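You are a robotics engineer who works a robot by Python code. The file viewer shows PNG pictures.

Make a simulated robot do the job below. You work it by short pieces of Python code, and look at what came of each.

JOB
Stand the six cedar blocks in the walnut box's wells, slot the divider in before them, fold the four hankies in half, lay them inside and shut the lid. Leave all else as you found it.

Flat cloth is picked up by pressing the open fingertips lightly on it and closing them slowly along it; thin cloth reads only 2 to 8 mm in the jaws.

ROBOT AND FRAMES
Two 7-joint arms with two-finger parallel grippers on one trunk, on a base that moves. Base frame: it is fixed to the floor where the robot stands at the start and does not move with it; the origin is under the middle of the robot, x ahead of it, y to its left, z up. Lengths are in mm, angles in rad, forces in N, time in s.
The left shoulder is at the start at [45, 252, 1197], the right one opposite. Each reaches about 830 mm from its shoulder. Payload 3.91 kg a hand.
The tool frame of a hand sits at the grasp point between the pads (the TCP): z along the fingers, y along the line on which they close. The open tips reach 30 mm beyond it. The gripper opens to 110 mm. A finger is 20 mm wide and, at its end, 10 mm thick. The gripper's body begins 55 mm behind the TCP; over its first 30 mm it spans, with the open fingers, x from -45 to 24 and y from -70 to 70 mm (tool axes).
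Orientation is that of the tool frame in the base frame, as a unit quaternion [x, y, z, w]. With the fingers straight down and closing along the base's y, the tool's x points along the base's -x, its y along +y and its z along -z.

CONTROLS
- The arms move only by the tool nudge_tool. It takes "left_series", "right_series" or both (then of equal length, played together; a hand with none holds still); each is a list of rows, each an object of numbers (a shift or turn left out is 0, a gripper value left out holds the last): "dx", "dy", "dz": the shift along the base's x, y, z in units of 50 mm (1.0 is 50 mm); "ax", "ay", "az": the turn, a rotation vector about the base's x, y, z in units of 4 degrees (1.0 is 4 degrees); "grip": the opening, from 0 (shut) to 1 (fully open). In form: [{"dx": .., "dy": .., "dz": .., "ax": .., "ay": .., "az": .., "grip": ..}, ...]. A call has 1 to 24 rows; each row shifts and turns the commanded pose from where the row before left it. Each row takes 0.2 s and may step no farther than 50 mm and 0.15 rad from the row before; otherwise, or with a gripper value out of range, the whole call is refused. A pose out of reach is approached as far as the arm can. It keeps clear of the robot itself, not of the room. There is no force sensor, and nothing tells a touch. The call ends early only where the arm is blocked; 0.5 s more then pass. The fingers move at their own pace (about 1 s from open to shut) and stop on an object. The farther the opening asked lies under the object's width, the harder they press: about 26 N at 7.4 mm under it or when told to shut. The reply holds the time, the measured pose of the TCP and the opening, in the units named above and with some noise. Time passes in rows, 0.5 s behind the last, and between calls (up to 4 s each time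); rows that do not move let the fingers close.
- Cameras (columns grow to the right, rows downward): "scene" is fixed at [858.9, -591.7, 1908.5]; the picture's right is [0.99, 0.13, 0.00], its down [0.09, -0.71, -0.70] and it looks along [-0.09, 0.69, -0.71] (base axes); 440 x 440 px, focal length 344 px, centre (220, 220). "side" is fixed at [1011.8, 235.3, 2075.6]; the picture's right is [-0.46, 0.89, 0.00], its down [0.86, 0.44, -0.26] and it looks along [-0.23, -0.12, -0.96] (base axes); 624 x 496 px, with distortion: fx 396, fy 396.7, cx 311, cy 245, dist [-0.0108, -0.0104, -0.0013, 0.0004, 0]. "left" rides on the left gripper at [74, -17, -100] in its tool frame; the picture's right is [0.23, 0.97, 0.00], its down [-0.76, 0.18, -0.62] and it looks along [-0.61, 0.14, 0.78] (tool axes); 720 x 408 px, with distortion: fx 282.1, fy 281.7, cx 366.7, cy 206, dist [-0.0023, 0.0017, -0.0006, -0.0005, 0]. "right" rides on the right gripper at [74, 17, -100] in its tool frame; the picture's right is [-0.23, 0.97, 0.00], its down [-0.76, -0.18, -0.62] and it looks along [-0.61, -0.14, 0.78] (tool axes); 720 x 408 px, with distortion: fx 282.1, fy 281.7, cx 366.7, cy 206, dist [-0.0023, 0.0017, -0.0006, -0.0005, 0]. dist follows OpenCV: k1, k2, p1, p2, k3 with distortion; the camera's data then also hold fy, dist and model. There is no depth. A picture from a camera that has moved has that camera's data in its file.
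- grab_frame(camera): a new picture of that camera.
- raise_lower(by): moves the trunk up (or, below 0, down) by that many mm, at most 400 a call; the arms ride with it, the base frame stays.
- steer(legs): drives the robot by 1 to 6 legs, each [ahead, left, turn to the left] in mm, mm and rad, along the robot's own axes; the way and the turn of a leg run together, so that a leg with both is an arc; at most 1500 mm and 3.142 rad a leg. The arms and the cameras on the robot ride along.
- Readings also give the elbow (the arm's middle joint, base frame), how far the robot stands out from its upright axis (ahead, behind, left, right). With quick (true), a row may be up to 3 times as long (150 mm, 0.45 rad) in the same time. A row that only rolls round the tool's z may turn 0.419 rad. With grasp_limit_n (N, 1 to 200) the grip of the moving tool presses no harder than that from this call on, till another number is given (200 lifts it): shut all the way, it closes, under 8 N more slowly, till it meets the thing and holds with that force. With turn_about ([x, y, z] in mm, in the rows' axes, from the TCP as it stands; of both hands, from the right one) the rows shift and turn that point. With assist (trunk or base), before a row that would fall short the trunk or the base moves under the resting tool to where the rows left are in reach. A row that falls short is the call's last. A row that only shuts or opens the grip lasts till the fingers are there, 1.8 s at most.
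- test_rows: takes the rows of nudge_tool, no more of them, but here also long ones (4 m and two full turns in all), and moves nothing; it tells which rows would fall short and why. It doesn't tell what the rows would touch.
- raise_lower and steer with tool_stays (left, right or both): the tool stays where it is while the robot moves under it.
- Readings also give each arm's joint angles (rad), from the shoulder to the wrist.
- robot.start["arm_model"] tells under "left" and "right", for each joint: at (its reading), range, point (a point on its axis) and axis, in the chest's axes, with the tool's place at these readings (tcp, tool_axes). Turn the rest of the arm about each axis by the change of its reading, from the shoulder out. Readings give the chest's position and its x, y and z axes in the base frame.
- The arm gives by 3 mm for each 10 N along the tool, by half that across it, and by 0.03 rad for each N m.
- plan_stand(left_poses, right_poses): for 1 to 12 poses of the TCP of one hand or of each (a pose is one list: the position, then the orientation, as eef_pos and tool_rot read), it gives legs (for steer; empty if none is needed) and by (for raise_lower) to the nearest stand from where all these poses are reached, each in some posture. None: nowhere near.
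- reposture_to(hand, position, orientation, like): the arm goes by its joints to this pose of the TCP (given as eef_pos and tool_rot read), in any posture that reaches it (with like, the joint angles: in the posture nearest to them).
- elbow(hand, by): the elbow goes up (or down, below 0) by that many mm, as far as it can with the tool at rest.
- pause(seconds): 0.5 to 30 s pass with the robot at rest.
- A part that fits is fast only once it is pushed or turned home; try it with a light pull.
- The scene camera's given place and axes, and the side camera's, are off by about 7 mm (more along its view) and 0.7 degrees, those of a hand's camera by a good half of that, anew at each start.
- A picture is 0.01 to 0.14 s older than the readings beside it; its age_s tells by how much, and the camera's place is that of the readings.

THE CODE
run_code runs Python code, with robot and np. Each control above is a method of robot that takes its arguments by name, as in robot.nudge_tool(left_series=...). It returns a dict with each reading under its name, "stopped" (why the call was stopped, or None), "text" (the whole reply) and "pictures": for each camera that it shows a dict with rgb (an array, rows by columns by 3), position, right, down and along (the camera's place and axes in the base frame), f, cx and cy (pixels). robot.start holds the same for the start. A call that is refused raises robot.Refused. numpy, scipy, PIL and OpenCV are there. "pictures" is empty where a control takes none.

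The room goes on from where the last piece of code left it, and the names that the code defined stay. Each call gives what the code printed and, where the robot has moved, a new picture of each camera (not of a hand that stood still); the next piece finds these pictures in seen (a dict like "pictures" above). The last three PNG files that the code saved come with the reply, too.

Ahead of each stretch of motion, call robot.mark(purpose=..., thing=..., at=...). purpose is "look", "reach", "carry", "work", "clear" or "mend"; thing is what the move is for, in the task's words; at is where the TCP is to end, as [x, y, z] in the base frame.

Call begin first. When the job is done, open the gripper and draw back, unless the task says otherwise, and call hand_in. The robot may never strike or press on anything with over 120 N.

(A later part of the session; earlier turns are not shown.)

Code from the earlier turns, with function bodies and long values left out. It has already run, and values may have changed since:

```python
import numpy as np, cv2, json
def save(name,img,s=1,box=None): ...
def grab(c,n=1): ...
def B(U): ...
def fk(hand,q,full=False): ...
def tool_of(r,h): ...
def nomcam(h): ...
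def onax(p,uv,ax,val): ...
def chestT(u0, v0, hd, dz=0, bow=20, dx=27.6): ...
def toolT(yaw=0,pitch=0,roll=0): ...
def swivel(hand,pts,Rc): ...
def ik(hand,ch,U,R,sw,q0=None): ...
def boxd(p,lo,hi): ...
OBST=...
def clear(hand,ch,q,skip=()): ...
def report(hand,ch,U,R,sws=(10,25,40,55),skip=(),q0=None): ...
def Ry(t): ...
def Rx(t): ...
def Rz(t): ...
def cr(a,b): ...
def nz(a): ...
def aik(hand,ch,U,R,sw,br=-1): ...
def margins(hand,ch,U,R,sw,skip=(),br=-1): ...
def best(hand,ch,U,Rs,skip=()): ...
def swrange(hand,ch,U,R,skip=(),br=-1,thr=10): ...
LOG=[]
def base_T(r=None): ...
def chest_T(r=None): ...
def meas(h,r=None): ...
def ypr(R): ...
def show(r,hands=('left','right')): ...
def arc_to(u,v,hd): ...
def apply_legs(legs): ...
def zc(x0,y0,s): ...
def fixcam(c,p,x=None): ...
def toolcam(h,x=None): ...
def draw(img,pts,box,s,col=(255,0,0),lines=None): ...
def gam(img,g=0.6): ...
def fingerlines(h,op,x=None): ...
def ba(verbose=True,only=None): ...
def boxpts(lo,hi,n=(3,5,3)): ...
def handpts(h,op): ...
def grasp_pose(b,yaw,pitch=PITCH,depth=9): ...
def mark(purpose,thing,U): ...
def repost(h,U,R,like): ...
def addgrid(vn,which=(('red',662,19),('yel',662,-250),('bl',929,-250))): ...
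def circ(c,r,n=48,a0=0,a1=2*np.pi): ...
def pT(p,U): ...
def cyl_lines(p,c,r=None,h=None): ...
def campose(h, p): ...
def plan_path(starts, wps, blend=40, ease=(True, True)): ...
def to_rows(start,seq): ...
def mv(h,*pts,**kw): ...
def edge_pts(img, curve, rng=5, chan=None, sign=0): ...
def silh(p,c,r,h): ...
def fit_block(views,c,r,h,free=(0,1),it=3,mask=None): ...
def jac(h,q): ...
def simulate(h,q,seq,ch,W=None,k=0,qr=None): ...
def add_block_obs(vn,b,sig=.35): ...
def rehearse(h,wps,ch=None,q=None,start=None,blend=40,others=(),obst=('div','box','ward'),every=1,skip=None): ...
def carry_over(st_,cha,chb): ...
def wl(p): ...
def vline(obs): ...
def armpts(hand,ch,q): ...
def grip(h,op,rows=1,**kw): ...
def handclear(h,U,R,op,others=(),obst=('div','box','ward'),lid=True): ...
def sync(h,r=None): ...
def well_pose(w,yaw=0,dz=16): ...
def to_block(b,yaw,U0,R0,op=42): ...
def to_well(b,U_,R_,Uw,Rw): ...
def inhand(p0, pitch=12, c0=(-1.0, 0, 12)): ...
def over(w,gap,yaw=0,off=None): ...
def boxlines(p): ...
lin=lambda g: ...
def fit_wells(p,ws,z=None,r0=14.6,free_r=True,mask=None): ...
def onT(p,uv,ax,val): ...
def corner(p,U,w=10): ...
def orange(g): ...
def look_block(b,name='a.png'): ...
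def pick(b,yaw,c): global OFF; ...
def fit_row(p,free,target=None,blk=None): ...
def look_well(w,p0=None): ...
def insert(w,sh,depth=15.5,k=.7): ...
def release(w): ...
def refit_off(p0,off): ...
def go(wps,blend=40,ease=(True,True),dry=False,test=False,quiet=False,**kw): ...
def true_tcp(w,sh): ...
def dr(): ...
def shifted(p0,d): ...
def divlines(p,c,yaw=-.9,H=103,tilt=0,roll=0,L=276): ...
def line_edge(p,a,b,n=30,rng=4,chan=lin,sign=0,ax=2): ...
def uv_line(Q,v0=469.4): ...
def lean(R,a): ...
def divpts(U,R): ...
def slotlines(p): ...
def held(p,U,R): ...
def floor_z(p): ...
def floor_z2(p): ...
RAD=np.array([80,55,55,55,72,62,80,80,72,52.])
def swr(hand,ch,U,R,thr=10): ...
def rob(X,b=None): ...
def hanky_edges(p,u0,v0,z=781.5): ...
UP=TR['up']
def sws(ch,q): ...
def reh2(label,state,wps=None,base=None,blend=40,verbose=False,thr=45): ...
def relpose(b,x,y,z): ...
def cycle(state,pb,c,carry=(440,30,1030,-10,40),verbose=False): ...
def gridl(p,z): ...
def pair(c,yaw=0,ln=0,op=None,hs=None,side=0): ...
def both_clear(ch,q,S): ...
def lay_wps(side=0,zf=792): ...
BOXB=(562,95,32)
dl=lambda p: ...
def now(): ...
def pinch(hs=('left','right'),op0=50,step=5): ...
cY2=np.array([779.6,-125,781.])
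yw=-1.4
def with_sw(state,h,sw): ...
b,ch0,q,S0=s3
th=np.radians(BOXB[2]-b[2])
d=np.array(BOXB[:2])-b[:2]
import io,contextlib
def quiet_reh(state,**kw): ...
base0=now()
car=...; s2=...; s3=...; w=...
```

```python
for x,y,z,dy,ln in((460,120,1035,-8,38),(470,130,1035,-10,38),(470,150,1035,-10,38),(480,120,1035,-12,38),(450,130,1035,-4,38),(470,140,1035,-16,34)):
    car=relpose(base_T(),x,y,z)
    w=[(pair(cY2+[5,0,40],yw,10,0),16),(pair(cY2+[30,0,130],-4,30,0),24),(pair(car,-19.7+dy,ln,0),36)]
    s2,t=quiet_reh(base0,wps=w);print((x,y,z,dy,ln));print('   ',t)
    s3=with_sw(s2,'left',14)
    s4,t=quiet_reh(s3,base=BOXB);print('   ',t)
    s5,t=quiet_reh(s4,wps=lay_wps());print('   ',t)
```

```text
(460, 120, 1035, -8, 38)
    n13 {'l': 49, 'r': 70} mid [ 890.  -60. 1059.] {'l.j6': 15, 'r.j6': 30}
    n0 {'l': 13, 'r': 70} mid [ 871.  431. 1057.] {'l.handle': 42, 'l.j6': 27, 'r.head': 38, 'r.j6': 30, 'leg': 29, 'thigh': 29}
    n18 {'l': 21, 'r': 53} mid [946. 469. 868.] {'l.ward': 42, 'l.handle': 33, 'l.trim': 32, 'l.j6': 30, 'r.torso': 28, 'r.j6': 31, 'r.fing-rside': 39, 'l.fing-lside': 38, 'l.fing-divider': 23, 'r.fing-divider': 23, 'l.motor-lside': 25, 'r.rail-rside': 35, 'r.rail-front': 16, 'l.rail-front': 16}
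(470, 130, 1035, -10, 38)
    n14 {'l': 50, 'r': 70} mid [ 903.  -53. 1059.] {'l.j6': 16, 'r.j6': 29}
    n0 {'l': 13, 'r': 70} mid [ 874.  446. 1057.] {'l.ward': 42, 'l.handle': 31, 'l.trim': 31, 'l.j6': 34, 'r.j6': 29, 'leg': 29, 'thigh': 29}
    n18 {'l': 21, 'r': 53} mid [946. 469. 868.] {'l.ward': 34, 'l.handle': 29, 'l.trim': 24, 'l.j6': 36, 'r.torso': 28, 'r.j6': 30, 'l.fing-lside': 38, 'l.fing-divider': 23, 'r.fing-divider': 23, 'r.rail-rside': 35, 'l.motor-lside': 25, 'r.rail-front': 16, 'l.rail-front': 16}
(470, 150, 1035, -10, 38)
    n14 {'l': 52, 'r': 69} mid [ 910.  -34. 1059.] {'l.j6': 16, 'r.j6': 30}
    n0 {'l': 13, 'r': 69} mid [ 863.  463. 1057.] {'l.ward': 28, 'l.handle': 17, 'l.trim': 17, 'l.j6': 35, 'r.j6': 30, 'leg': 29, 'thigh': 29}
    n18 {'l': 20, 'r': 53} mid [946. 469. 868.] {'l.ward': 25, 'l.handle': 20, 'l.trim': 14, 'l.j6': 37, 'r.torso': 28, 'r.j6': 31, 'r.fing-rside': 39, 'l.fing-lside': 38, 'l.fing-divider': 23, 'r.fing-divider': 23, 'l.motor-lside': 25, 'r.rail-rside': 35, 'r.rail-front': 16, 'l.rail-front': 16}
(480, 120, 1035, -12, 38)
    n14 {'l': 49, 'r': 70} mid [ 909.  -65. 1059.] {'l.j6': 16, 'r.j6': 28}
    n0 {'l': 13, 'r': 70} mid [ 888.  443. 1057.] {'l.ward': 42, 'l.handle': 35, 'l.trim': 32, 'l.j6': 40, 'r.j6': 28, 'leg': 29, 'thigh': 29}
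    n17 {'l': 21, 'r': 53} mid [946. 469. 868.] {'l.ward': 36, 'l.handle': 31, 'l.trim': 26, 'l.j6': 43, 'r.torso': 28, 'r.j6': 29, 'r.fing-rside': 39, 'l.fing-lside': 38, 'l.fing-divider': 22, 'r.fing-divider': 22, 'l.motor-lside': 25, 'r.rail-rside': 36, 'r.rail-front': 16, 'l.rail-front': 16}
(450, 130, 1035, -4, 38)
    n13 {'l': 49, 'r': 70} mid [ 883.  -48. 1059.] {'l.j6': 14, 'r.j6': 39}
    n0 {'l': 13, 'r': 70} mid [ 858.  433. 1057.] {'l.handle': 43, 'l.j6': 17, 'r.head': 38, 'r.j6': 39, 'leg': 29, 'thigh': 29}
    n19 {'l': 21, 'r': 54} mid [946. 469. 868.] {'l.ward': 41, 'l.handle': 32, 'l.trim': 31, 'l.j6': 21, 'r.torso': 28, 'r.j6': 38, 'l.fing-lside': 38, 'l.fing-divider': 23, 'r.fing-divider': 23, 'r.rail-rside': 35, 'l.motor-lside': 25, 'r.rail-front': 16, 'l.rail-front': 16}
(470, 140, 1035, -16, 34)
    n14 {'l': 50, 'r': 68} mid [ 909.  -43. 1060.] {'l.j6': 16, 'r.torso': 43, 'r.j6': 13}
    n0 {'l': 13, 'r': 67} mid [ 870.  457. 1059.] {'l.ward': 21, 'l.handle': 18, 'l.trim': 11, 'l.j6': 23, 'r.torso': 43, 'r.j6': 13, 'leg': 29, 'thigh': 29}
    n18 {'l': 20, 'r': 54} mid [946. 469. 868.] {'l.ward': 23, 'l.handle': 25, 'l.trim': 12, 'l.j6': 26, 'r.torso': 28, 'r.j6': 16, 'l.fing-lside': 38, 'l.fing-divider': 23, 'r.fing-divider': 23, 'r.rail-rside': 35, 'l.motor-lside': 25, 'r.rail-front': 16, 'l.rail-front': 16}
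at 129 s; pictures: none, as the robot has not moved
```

```python
CAR=(465,115,1035,-9,38)
def carry_pose(b=None,CAR=CAR):
    b=b or base_T();return pair(relpose(b,*CAR[:3]),b[2]+CAR[3],CAR[4],0)
w=[(pair(cY2+[5,0,40],yw,10,0),16),(pair(cY2+[30,0,130],-4,30,0),24),(carry_pose(),34)]
reh2('lift',now(),wps=w)
mark('work','yellow hanky',(w[-1][0]['left'][0]+w[-1][0]['right'][0])/2)
go(w,test=True)
r=go(w)
P={c:grab(c,3) for c in('scene','side','left','right')}
save('a.png',P['scene']['rgb'],4,(130,260,370,440));save('b.png',P['side']['rgb'],4,(100,120,340,340));save('c.png',np.vstack([P['left']['rgb'],P['right']['rgb']]),1.3)
```

```text
lift     n14 {'l': 49, 'r': 70} mid [ 893.  -66. 1059.] {'l.j6': 15, 'r.j6': 29}
14 rows: every row is in reach
t 132.6 stopped None base [432.6 -26.4 -19.7] chest [ 415.5  -18.7 1261.6] bow 6.9 out [491.0, 280.0, 502.0, 322.0]
  left [ 937.4   14.1 1055.3] ypr [ 61.4  -0.1 -38. ] open 1.7 q [ 0.71  0.59 -0.55  2.18  0.53 -1.69  2.22] sw 44 elbow [ 744.  312. 1037.] {}
  right [ 849.5 -148.3 1058.1] ypr [ 61.1  -0.4 -38.3] open 6.6 q [ 1.38  0.12 -1.43  1.84  0.62 -1.88  0.09] sw 73 elbow [ 647. -382. 1161.] {}
   err left [ 2.38  0.49 -4.03] [-0.08  0.13  0.24] rows 14
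   err right [ 0.62 -2.59 -0.56] [-0.42 -0.13  0.06] rows 14
at 134 s; pictures: scene, right, left, side, a.png, b.png, c.png
```

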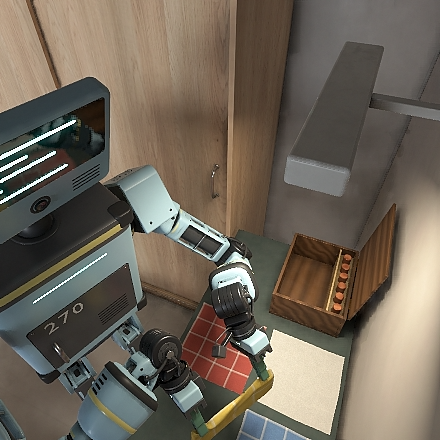

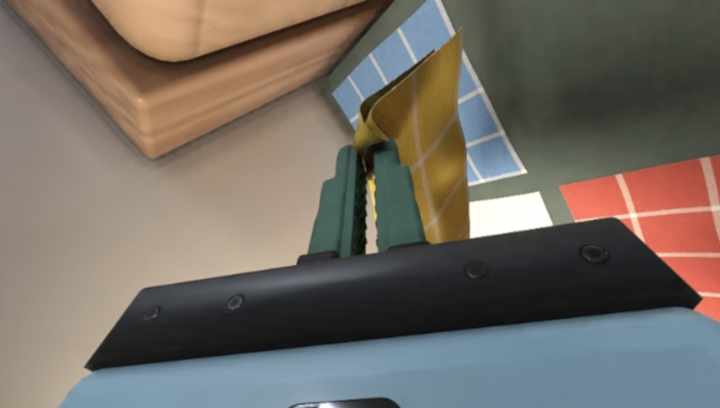

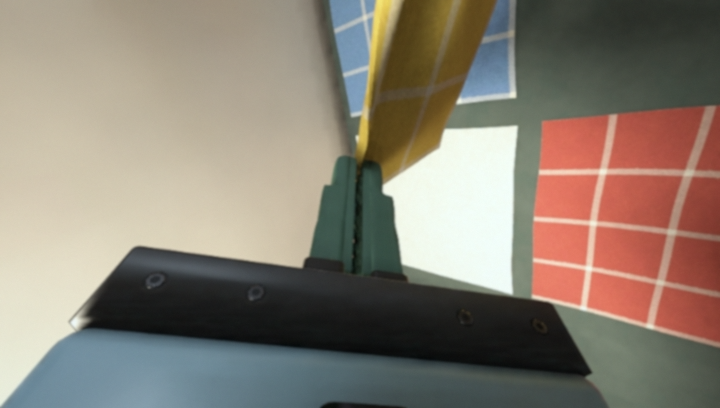

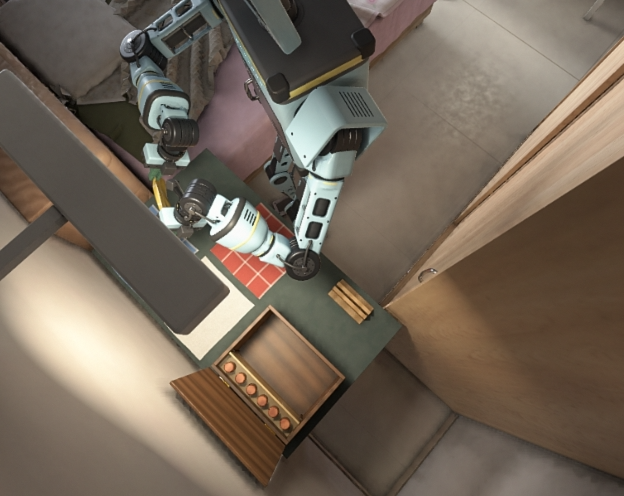

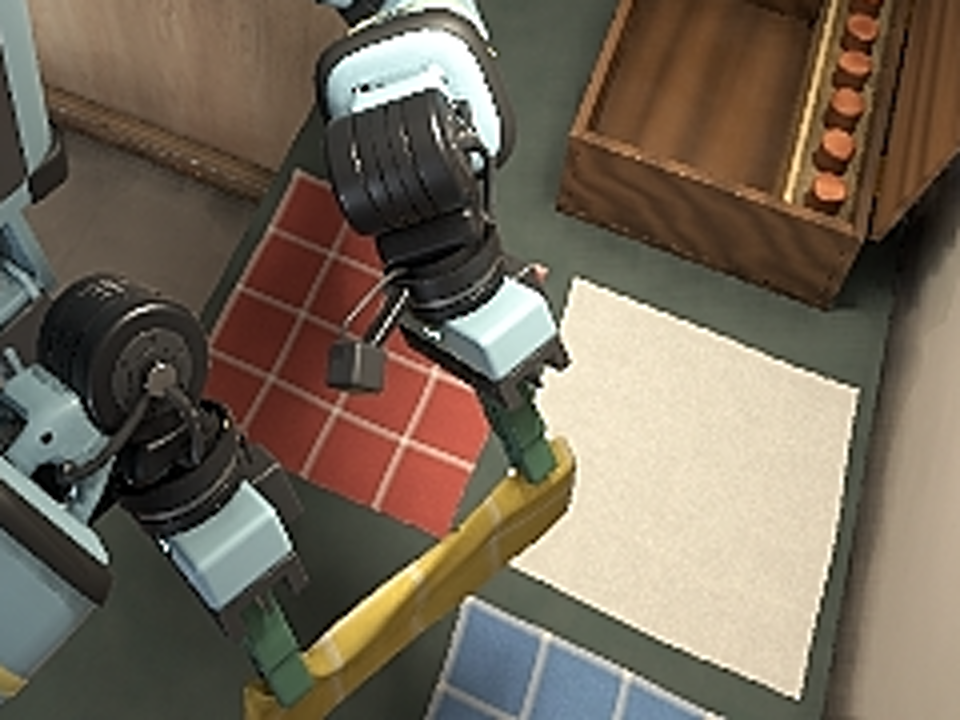

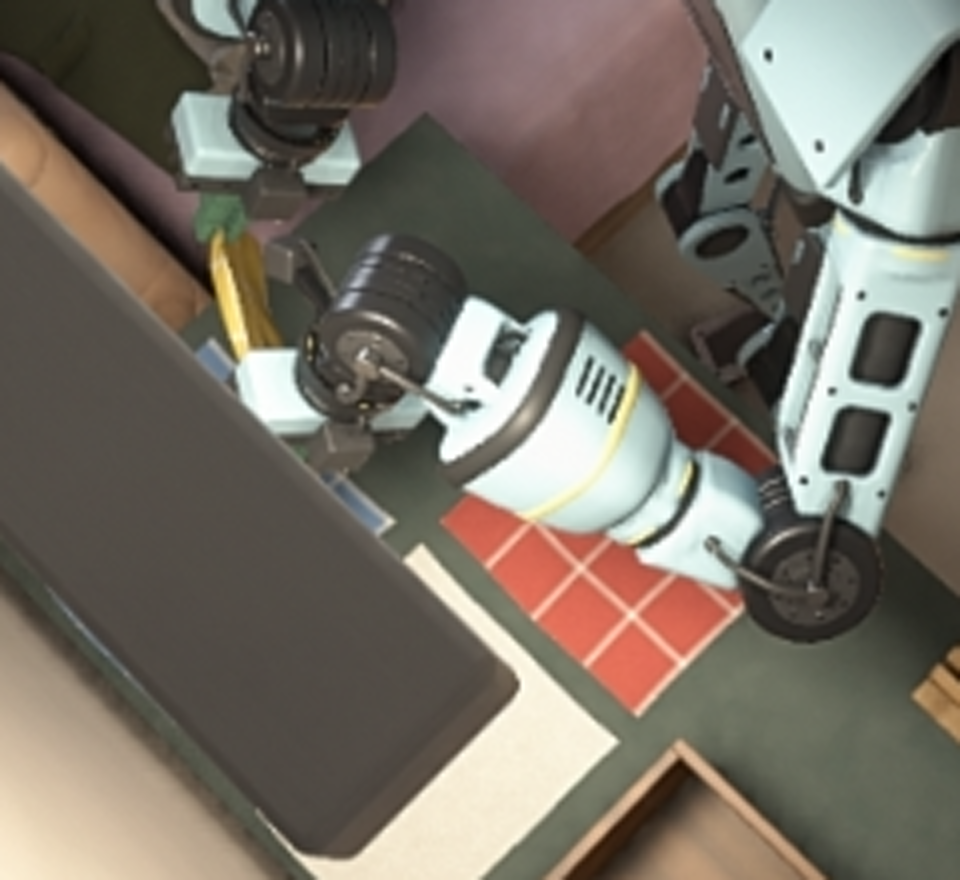

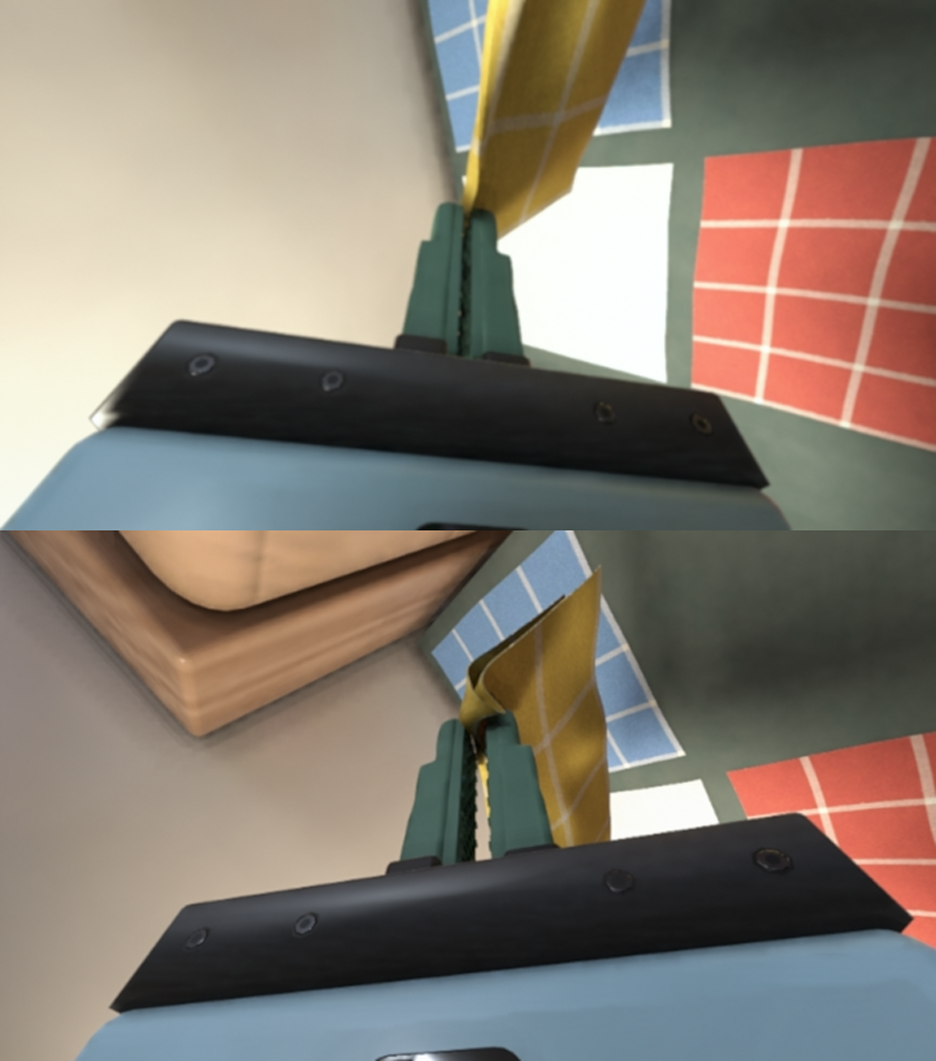

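```python
st=now();ch=st[1]
def elbz(h,sw,st=None):
    b,ch,q,S=st or now();r_=aik(h,ch,S[h][0],S[h][1],sw);return (ch[1]@r_[1][4]+ch[0]).round(0),r_[0].round(2)
for sw in(44,30,20,16,14,12,10,5):print(sw,elbz('left',sw))
for sw in(18,14):
    s3=with_sw(st,'left',sw);s4=reh2('drive',s3,base=BOXB);s5=reh2('lay',s4,wps=lay_wps())
```

```text
44 (array([ 748.,  314., 1038.]), array([ 0.72,  0.59, -0.55,  2.17,  0.54, -1.69,  2.21]))
30 (array([721., 269., 999.]), array([ 0.61,  0.41, -0.37,  2.17,  0.4 , -1.8 ,  2.01]))
20 (array([701., 231., 979.]), array([ 0.56,  0.26, -0.26,  2.17,  0.29, -1.85,  1.86]))
16 (array([692., 215., 973.]), array([ 0.55,  0.21, -0.22,  2.17,  0.25, -1.87,  1.79]))
14 (array([688., 207., 971.]), array([ 0.54,  0.18, -0.2 ,  2.17,  0.22, -1.87,  1.76]))
12 (array([684., 199., 969.]), array([ 0.54,  0.15, -0.18,  2.17,  0.2 , -1.88,  1.73]))
10 (array([680., 191., 967.]), array([ 0.53,  0.12, -0.16,  2.17,  0.18, -1.89,  1.7 ]))
5 (array([670., 170., 964.]), array([ 0.52,  0.04, -0.12,  2.17,  0.11, -1.9 ,  1.61]))
  drive    n0 {'l': 18, 'r': 72} mid [ 880.  430. 1057.] {'l.handle': 33, 'l.trim': 37, 'l.j6': 37, 'r.head': 36, 'r.j6': 32, 'leg': 29, 'thigh': 29}
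  lay      n18 {'l': 24, 'r': 55} mid [946. 469. 868.] {'l.ward': 34, 'l.handle': 19, 'l.trim': 23, 'l.j6': 40, 'r.torso': 29, 'r.j6': 34, 'l.fing-lside': 38, 'l.fing-divider': 23, 'r.fing-divider': 23, 'r.rail-rside': 35, 'l.motor-lside': 25, 'r.rail-front': 16, 'l.rail-front': 16}
  drive    n0 {'l': 14, 'r': 72} mid [ 880.  430. 1057.] {'l.handle': 42, 'l.trim': 44, 'l.j6': 33, 'r.head': 36, 'r.j6': 32, 'leg': 29, 'thigh': 29}
  lay      n18 {'l': 21, 'r': 55} mid [946. 469. 868.] {'l.ward': 42, 'l.handle': 33, 'l.trim': 32, 'l.j6': 35, 'r.torso': 29, 'r.j6': 34, 'l.fing-lside': 38, 'l.fing-divider': 23, 'r.fing-divider': 23, 'r.rail-rside': 35, 'l.motor-lside': 25, 'r.rail-front': 16, 'l.rail-front': 16}
at 134 s; pictures: none, as the robot has not moved
```

```python
mark('carry','yellow hanky',[946,469.4,868])
r=robot.elbow(hand='left',by=-67)
print(r['text'][:400])
for h in('left','right'):sync(h)
show(r)
s4=reh2('drive',now(),base=BOXB);s5=reh2('lay',s4,wps=lay_wps());print(arc_to(*BOXB))
```

```text
time_s: 135.4
left_eef_pos: [905.1, -244.9, 1055.4]
left_tool_rot: [-0.366, 0.872, -0.3, 0.125]
left_opening: 1.7
left_joint angles: [0.552, 0.246, -0.25, 2.182, 0.278, -1.855, 1.841]
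left_elbow: [731.8, 27.3, 974.9]
right_eef_pos: [775.7, -377.1, 1057.7]
right_tool_rot: [-0.364, 0.871, -0.305, 0.123]
right_opening: 6.6
right_joint angles: [1.379, 0.117, -1.429, 1.838, 0.616, -1.874, 0.093]
right_
t 135.4 stopped None base [432.6 -26.4 -19.7] chest [ 415.8  -18.7 1261.6] bow 7.0 out [491.0, 280.0, 390.0, 322.0]
  left [ 937.5   14.1 1055.4] ypr [ 61.5  -0.1 -37.9] open 1.7 q [ 0.55  0.25 -0.25  2.18  0.28 -1.86  1.84] sw 19 elbow [696. 228. 975.] {}
  right [ 849.6 -148.7 1057.7] ypr [ 61.2  -0.4 -38.4] open 6.6 q [ 1.38  0.12 -1.43  1.84  0.62 -1.87  0.09] sw 73 elbow [ 645. -382. 1162.] {}
  drive    n0 {'l': 18, 'r': 72} mid [ 879.  430. 1056.] {'l.handle': 31, 'l.trim': 37, 'l.j6': 38, 'l.ERR': -2, 'r.head': 36, 'r.j6': 33, 'leg': 29, 'thigh': 29}
  lay      n18 {'l': 25, 'r': 55} mid [946. 469. 868.] {'l.ward': 32, 'l.handle': 16, 'l.trim': 22, 'l.j6': 40, 'r.torso': 29, 'r.j6': 34, 'l.fing-lside': 38, 'l.fing-divider': 23, 'r.fing-divider': 23, 'r.rail-rside': 35, 'l.motor-lside': 25, 'r.rail-front': 16, 'l.rail-front': 16}
[146.55474320921556, 110.51964693131566, 0.9022526803190927]
at 135 s; pictures: scene, side
```

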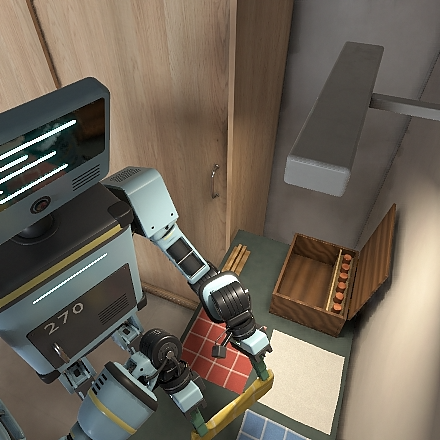

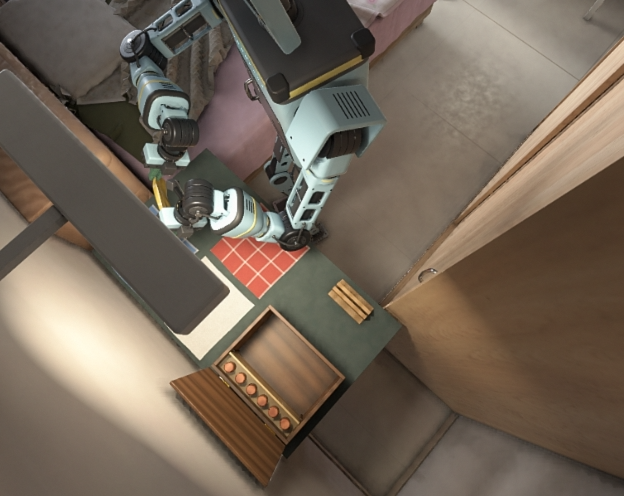

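```python
st=now()
for bb in((562,85,32),(562,80,32),(565,85,29),(560,75,34),(570,80,28),(570,85,26)):
    print(bb);s4,t=quiet_reh(st,base=bb);print('   ',t);s5,t=quiet_reh(s4,wps=lay_wps());print('   ',t)
```

```text
(562, 85, 32)
    n0 {'l': 18, 'r': 72} mid [ 879.  420. 1056.] {'l.handle': 41, 'l.j6': 38, 'l.ERR': -2, 'r.head': 33, 'r.j6': 33, 'leg': 27, 'thigh': 29}
    n18 {'l': 25, 'r': 55} mid [946. 469. 868.] {'l.ward': 39, 'l.handle': 24, 'l.trim': 29, 'l.j6': 40, 'r.torso': 24, 'r.j6': 34, 'l.fing-lside': 38, 'l.fing-divider': 23, 'r.fing-divider': 23, 'r.rail-rside': 35, 'l.motor-lside': 25, 'r.rail-front': 16, 'l.rail-front': 16}
(562, 80, 32)
    n0 {'l': 18, 'r': 72} mid [ 879.  415. 1056.] {'l.j6': 38, 'l.ERR': -2, 'r.head': 31, 'r.j6': 33, 'leg': 26, 'thigh': 29}
    n18 {'l': 25, 'r': 55} mid [946. 469. 868.] {'l.ward': 42, 'l.handle': 28, 'l.trim': 33, 'l.j6': 41, 'r.torso': 21, 'r.j6': 34, 'l.fing-lside': 38, 'l.fing-divider': 23, 'r.fing-divider': 23, 'r.rail-rside': 35, 'l.motor-lside': 25, 'r.rail-front': 16, 'l.rail-front': 16}
(565, 85, 29)
    n0 {'l': 18, 'r': 72} mid [ 899.  403. 1056.] {'l.j6': 38, 'l.ERR': -2, 'r.head': 30, 'r.j6': 33, 'leg': 27, 'thigh': 34}
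    n18 {'l': 26, 'r': 55} mid [946. 469. 868.] {'l.ward': 36, 'l.handle': 24, 'l.trim': 25, 'l.j6': 40, 'r.torso': 12, 'r.j6': 35, 'l.fing-divider': 22, 'r.fing-divider': 22, 'l.rail-lside': 38, 'r.rail-rside': 35, 'l.motor-lside': 24, 'r.rail-front': 16, 'l.rail-front': 16}
(560, 75, 34)
    n0 {'l': 18, 'r': 72} mid [ 865.  421. 1056.] {'l.handle': 44, 'l.j6': 38, 'l.ERR': -2, 'r.head': 32, 'r.j6': 33, 'leg': 24, 'thigh': 26}
    n18 {'l': 25, 'r': 55} mid [946. 469. 868.] {'l.ward': 41, 'l.handle': 32, 'l.trim': 31, 'l.j6': 41, 'r.torso': 26, 'r.j6': 34, 'r.fing-rside': 39, 'arms': 42, 'l.fing-lside': 38, 'l.fing-divider': 22, 'r.fing-divider': 22, 'l.motor-lside': 25, 'r.rail-rside': 36, 'r.rail-front': 16, 'l.rail-front': 16}
(570, 80, 28)
    n0 {'l': 18, 'r': 72} mid [ 910.  392. 1056.] {'l.j6': 38, 'l.ERR': -2, 'r.head': 27, 'r.j6': 33, 'leg': 25, 'thigh': 32}
    n17 {'l': 26, 'r': 54} mid [946. 469. 868.] {'l.ward': 38, 'l.handle': 29, 'l.trim': 27, 'l.j6': 40, 'r.torso': 5, 'r.j6': 35, 'r.fing-rside': 39, 'l.fing-lside': 38, 'r.j2': 41, 'l.fing-divider': 22, 'r.fing-divider': 22, 'l.motor-lside': 25, 'r.rail-rside': 35, 'r.rail-front': 16, 'l.rail-front': 16}
(570, 85, 26)
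    n0 {'l': 18, 'r': 72} mid [ 921.  385. 1056.] {'l.j6': 38, 'l.ERR': -2, 'r.head': 28, 'r.j6': 33, 'leg': 27, 'thigh': 37}
    n17 {'l': 26, 'r': 54} mid [946. 469. 868.] {'l.ward': 32, 'l.handle': 27, 'l.trim': 21, 'l.j6': 40, 'r.torso': 0, 'r.j6': 35, 'l.fing-lside': 38, 'r.j2': 33, 'l.fing-divider': 23, 'r.fing-divider': 23, 'r.rail-rside': 35, 'l.motor-lside': 25, 'r.rail-front': 16, 'l.rail-front': 16}
at 135 s; pictures: none, as the robot has not moved
```

```python
BOXB=(560,83,33)
s4=reh2('drive',now(),base=BOXB)
r=robot.steer(legs=[arc_to(*BOXB)])
for h in('left','right'):sync(h)
show(r)
P={c:grab(c,3) for c in('scene','side','left','right')}
save('a.png',P['scene']['rgb'],4,(160,180,400,400));save('b.png',P['side']['rgb'],4,(170,200,440,440));save('c.png',np.vstack([P['left']['rgb'],P['right']['rgb']]),1.3)
```

```text
drive    n0 {'l': 18, 'r': 72} mid [ 871.  424. 1056.] {'l.handle': 39, 'l.j6': 38, 'l.ERR': -2, 'r.head': 34, 'r.j6': 33, 'leg': 27, 'thigh': 29}
t 140.0 stopped stopped in leg 1: the robot was blocked (the scanner: something stands in the base's way); the commanded pose is now the measured one base [469.5 -11.4  -7.3] chest [ 453.3   -8.7 1262.2] bow 7.0 out [491.0, 280.0, 390.0, 323.0]
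  left [ 955.2  138.7 1053.7] ypr [ 74.4  -0.1 -38. ] open 1.7 q [ 0.55  0.25 -0.25  2.18  0.28 -1.85  1.84] sw 19 elbow [674. 296. 977.] {}
  right [ 906.7  -39.8 1057.6] ypr [ 74.   -0.4 -38.2] open 6.6 q [ 1.38  0.12 -1.43  1.84  0.62 -1.87  0.09] sw 73 elbow [ 758. -310. 1161.] {}
at 140 s; pictures: scene, right, left, side, a.png, b.png, c.png
```

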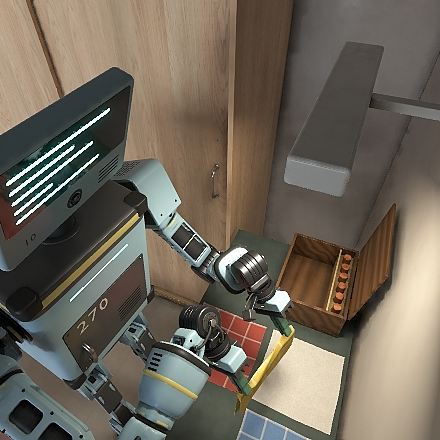

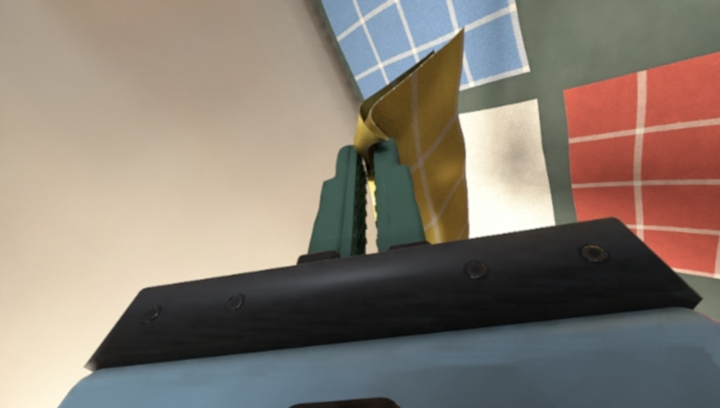

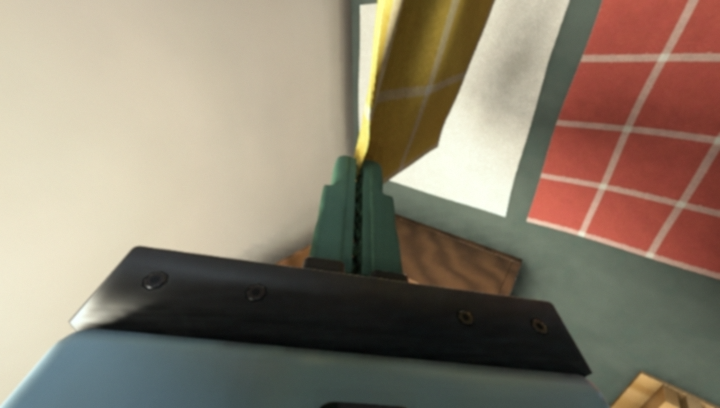

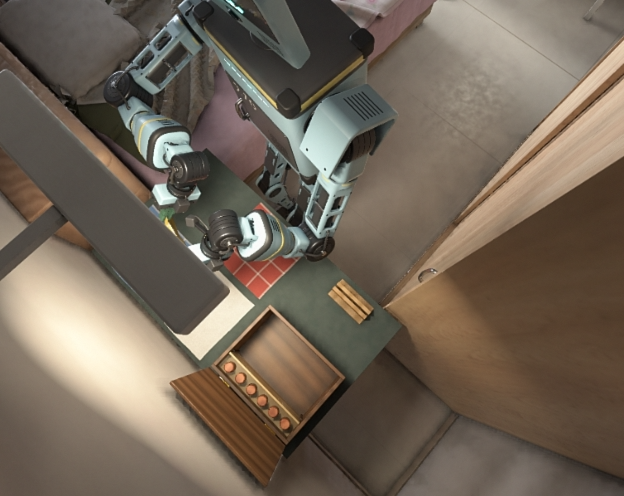

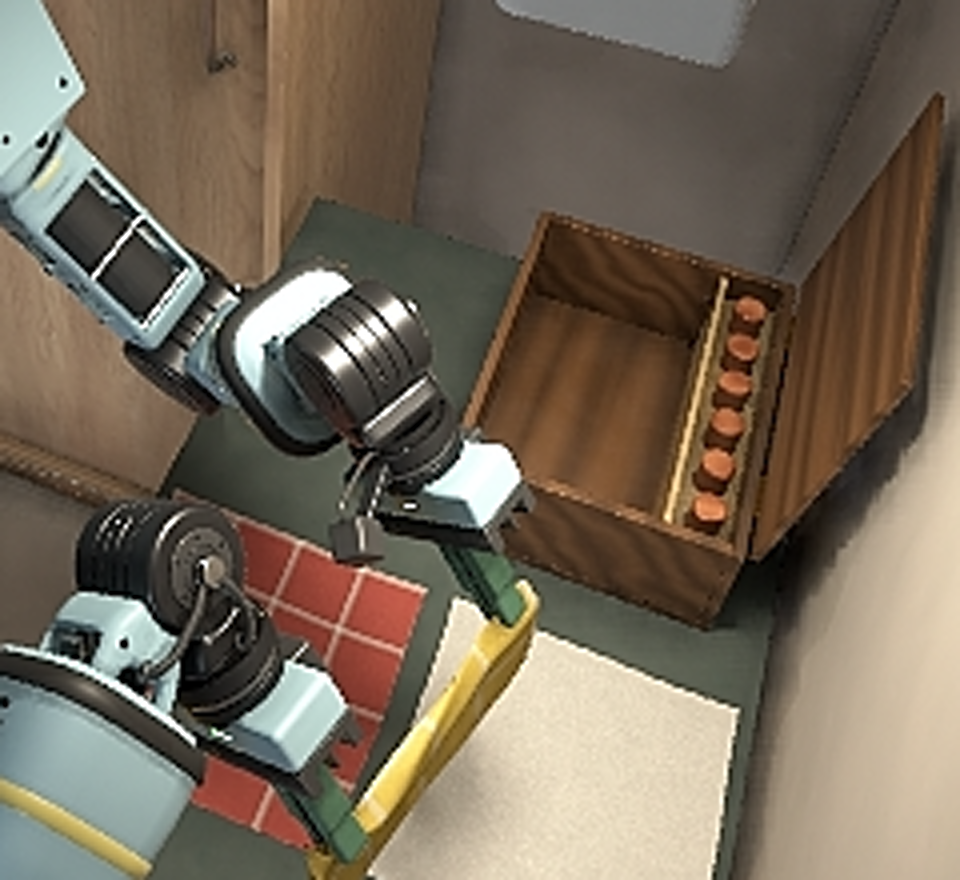

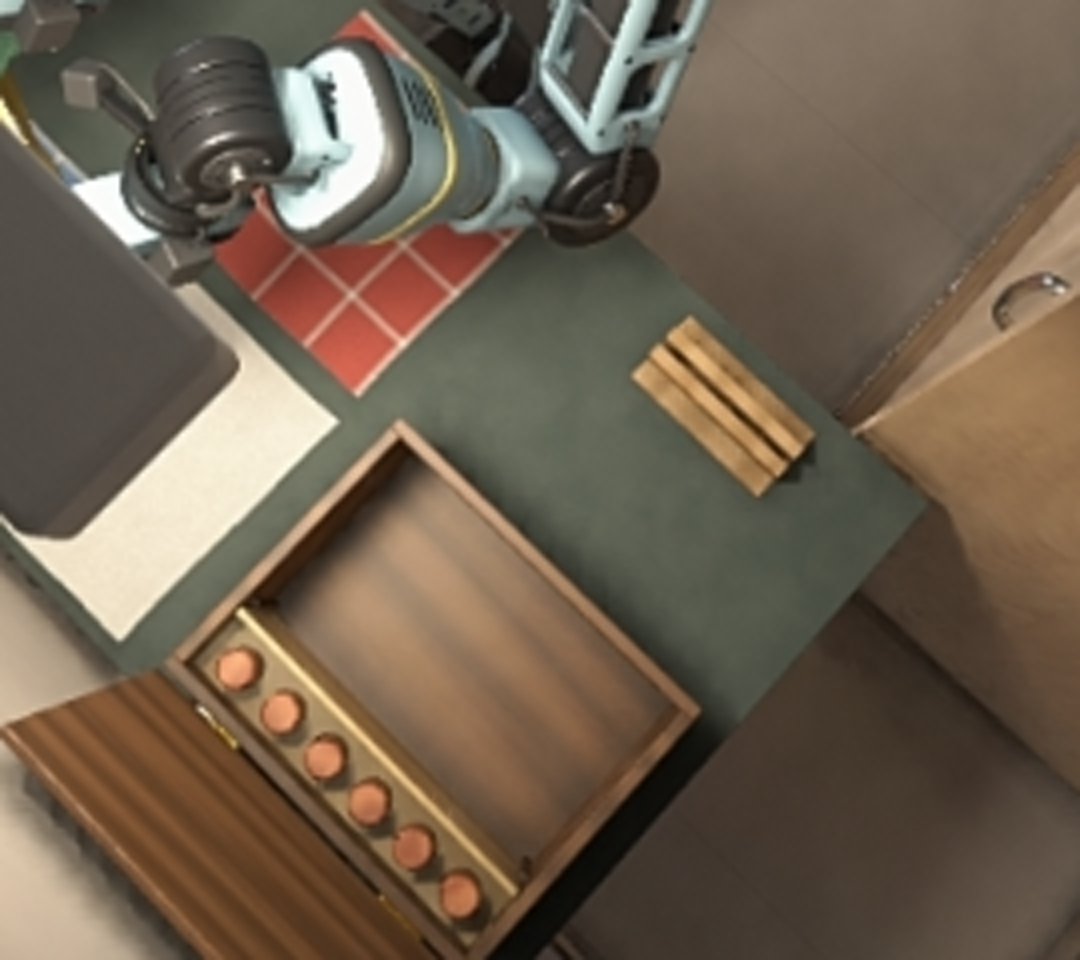

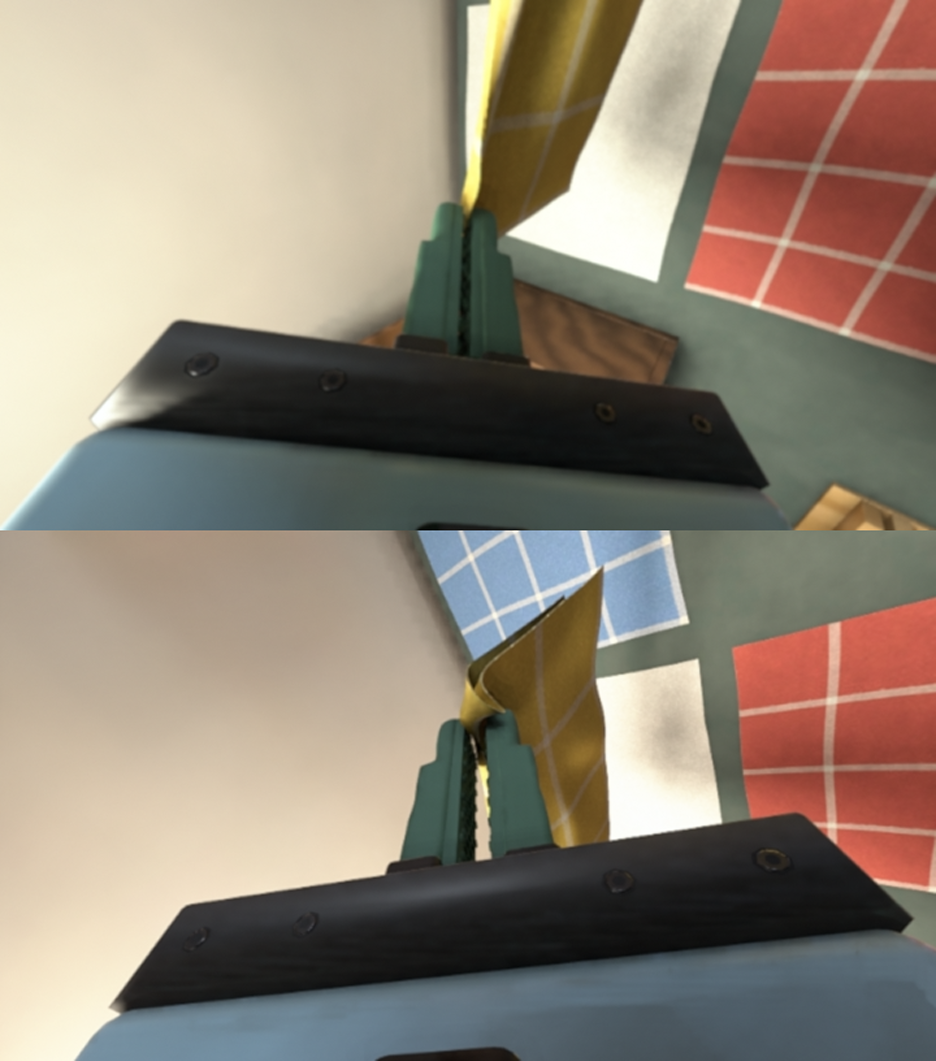

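```python
prev=None
for l in LOG:
    b=np.round(base_T(l),0)
    if prev is None or np.abs(b-prev).max()>2 or l['stopped']:
        d=np.array([664,-242])-b[:2];rel=Rz(-np.radians(b[2]))[:2,:2]@d
        print(l['time_s'],b,'leg rel',rel.round(0),'dist %.0f'%np.hypot(*d),l['stopped'],l['stands out'])
    prev=b
print(np.round(base_T(robot.start),0))
print(r['text'])
print({k:v for k,v in robot.start.items() if k not in('pictures','text','arm_model')})
```

```text
7.0 [428. -54. -18.] leg rel [ 283. -106.] dist 302 stopped in leg 1: the robot was blocked (the scanner: something stands in the base's way); the commanded pose is now the measured one [415.0, 280.0, 497.0, 469.0]
23.1 [449. -21. -45.] leg rel [308.  -4.] dist 308 None [398.0, 280.0, 651.0, 457.0]
111.1 [433. -26. -20.] leg rel [ 291. -124.] dist 316 None [430.0, 280.0, 586.0, 457.0]
140.0 [470. -11.  -7.] leg rel [ 221. -206.] dist 302 stopped in leg 1: the robot was blocked (the scanner: something stands in the base's way); the commanded pose is now the measured one [491.0, 280.0, 390.0, 323.0]
[ 3. -0. 16.]
time_s: 140.0
left_eef_pos: [956.4, -130.0, 1053.7]
left_tool_rot: [-0.461, 0.825, -0.285, 0.158]
left_opening: 1.7
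left_joint angles: [0.552, 0.248, -0.251, 2.182, 0.279, -1.854, 1.841]
left_elbow: [729.4, 98.8, 977.3]
right_eef_pos: [860.6, -288.2, 1057.6]
right_tool_rot: [-0.459, 0.826, -0.288, 0.156]
right_opening: 6.6
right_joint angles: [1.379, 0.119, -1.429, 1.84, 0.616, -1.874, 0.093]
right_elbow: [643.4, -506.5, 1161.4]
trunk travel left (down, up): [-514.0, 0.0]
robot x, y, heading: [448.2, -140.4, -0.406]
stands out: [491.0, 280.0, 390.0, 323.0]
chest position: [433.3, -133.3, 1262.2]
chest axes: [[0.9146, -0.3858, -0.1211], [0.3887, 0.9214, 0.0], [0.1116, -0.0471, 0.9926]]
stopped in leg 1: the robot was blocked (the scanner: something stands in the base's way); the commanded pose is now the measured one
{'stopped': None, 'time_s': 0.0, 'left_eef_pos': [264.2, 141.5, 1268.7], 'left_tool_rot': [0.0, 1.0, 0.001, -0.001], 'left_opening': 109.8, 'left_joint angles': [2.367, 0.616, -1.086, 2.15, -0.812, 1.92, -1.37], 'left_elbow': [299.2, 423.2, 1334.8], 'right_eef_pos': [347.1, -115.1, 1231.5], 'right_tool_rot': [0.001, 1.0, 0.001, 0.001], 'right_opening': 110.3, 'right_joint angles': [2.218, 0.532, -1.171, 1.986, -1.082, 1.941, -1.539], 'right_elbow': [327.1, -395.4, 1297.3], 'trunk travel left (down, up)': [-454.0, 60.0], 'robot x, y, heading': [2.5, -0.9, 0.004], 'stands out': [415.0, 280.0, 497.0, 469.0], 'chest position': [27.6, 0.0, 1203.7], 'chest axes': [[0.9398, 0.0, -0.3418], [0.0, 1.0, 0.0], [0.3418, 0.0, 0.9398]]}
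at 140 s; pictures: none, as the robot has not moved
```

```python
def arc_pts(b0,b1,n=12):
    th=np.radians(b1[2]-b0[2]);d=np.array(b1[:2])-b0[:2];out=[]
    for a in np.linspace(0,1,n+1):
        dd=d*a if abs(th)<1e-3 else Rz(-(1-a)*th/2)[:2,:2]@d*np.sin(a*th/2)/np.sin(th/2)
        out.append((b0[0]+dd[0],b0[1]+dd[1],b0[2]+np.degrees(th)*a))
    return np.array(out)
def legdist(b0,b1):p=arc_pts(b0,b1);return np.hypot(p[:,0]-664,p[:,1]+242).round(0)
def arc_between(b0,b1):
    th=np.radians(b1[2]-b0[2]);d=Rz(-np.radians(b0[2]))[:2,:2]@np.array([b1[0]-b0[0],b1[1]-b0[1]])
    if abs(th)>1e-3: d=Rz(-th/2)[:2,:2]@d*(th/2)/np.sin(th/2)
    return [float(d[0]),float(d[1]),float(th)]
st=now();BOXB=(560,85,33)
for via in((485,45,5),(480,50,10),(495,50,10)):
    print(via,legdist(st[0],via),legdist(via,BOXB))
    sa=reh2('a',st,base=via);sb=reh2('b',sa,base=BOXB)
```

```text
(485, 45, 5) [302. 304. 307. 309. 312. 315. 318. 321. 324. 328. 331. 335. 338.] [338. 336. 335. 334. 333. 333. 333. 333. 335. 336. 338. 340. 343.]
  a        n0 {'l': 18, 'r': 72} mid [ 920.  200. 1056.] {'l.j6': 38, 'l.ERR': -2, 'r.j6': 33, 'leg': 35}
  b        n0 {'l': 18, 'r': 72} mid [ 872.  426. 1056.] {'l.handle': 37, 'l.j6': 38, 'l.ERR': -2, 'r.j6': 33, 'thigh': 29}
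(480, 50, 10) [302. 304. 307. 311. 314. 317. 321. 325. 329. 333. 337. 341. 345.] [345. 343. 341. 339. 338. 337. 337. 337. 337. 338. 340. 341. 343.]
  a        n0 {'l': 18, 'r': 72} mid [ 900.  242. 1056.] {'l.j6': 38, 'l.ERR': -2, 'r.j6': 33, 'leg': 35}
  b        n0 {'l': 18, 'r': 72} mid [ 872.  426. 1056.] {'l.handle': 37, 'l.j6': 38, 'l.ERR': -2, 'r.j6': 33, 'thigh': 29}
(495, 50, 10) [302. 304. 306. 308. 311. 313. 316. 319. 323. 326. 330. 333. 337.] [337. 336. 335. 335. 334. 334. 335. 335. 336. 337. 339. 341. 343.]
  a        n0 {'l': 18, 'r': 72} mid [ 915.  242. 1056.] {'l.j6': 38, 'l.ERR': -2, 'r.j6': 33, 'leg': 34}
  b        n0 {'l': 18, 'r': 72} mid [ 872.  426. 1056.] {'l.handle': 37, 'l.j6': 38, 'l.ERR': -2, 'r.j6': 33, 'thigh': 29}
at 140 s; pictures: none, as the robot has not moved
```

```python
def drive(*bs):
    b0=tuple(base_T());legs=[]
    for b in bs:legs.append(arc_between(b0,b));b0=b
    r=robot.steer(legs=legs)
    for h in('left','right'):sync(h)
    show(r);return r
def look4(sc=(160,180,400,400),sd=(170,200,440,440)):
    global P
    P={c:grab(c,3) for c in('scene','side','left','right')}
    save('a.png',P['scene']['rgb'],4,sc);save('b.png',P['side']['rgb'],4,sd);save('c.png',np.vstack([P['left']['rgb'],P['right']['rgb']]),1.5)
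r=drive((485,45,5),BOXB)
look4()
```

```text
t 142.8 stopped None base [559.2  86.5  33.6] chest [ 545.7   76.3 1263. ] bow 6.9 out [491.0, 280.0, 390.0, 323.0]
  left [ 831.9  513.5 1053.4] ypr [114.7  -0.1 -38.2] open 1.7 q [ 0.55  0.25 -0.25  2.18  0.28 -1.85  1.84] sw 19 elbow [518. 451. 975.] {'handle': 34, 'trim': 42}
  right [ 911.6  347.1 1058.3] ypr [114.5  -0.3 -38.3] open 2.0 q [ 1.38  0.12 -1.43  1.84  0.62 -1.87  0.09] sw 73 elbow [ 977.   46. 1157.] {}
at 144 s; pictures: scene, right, left, side, a.png, b.png, c.png
```

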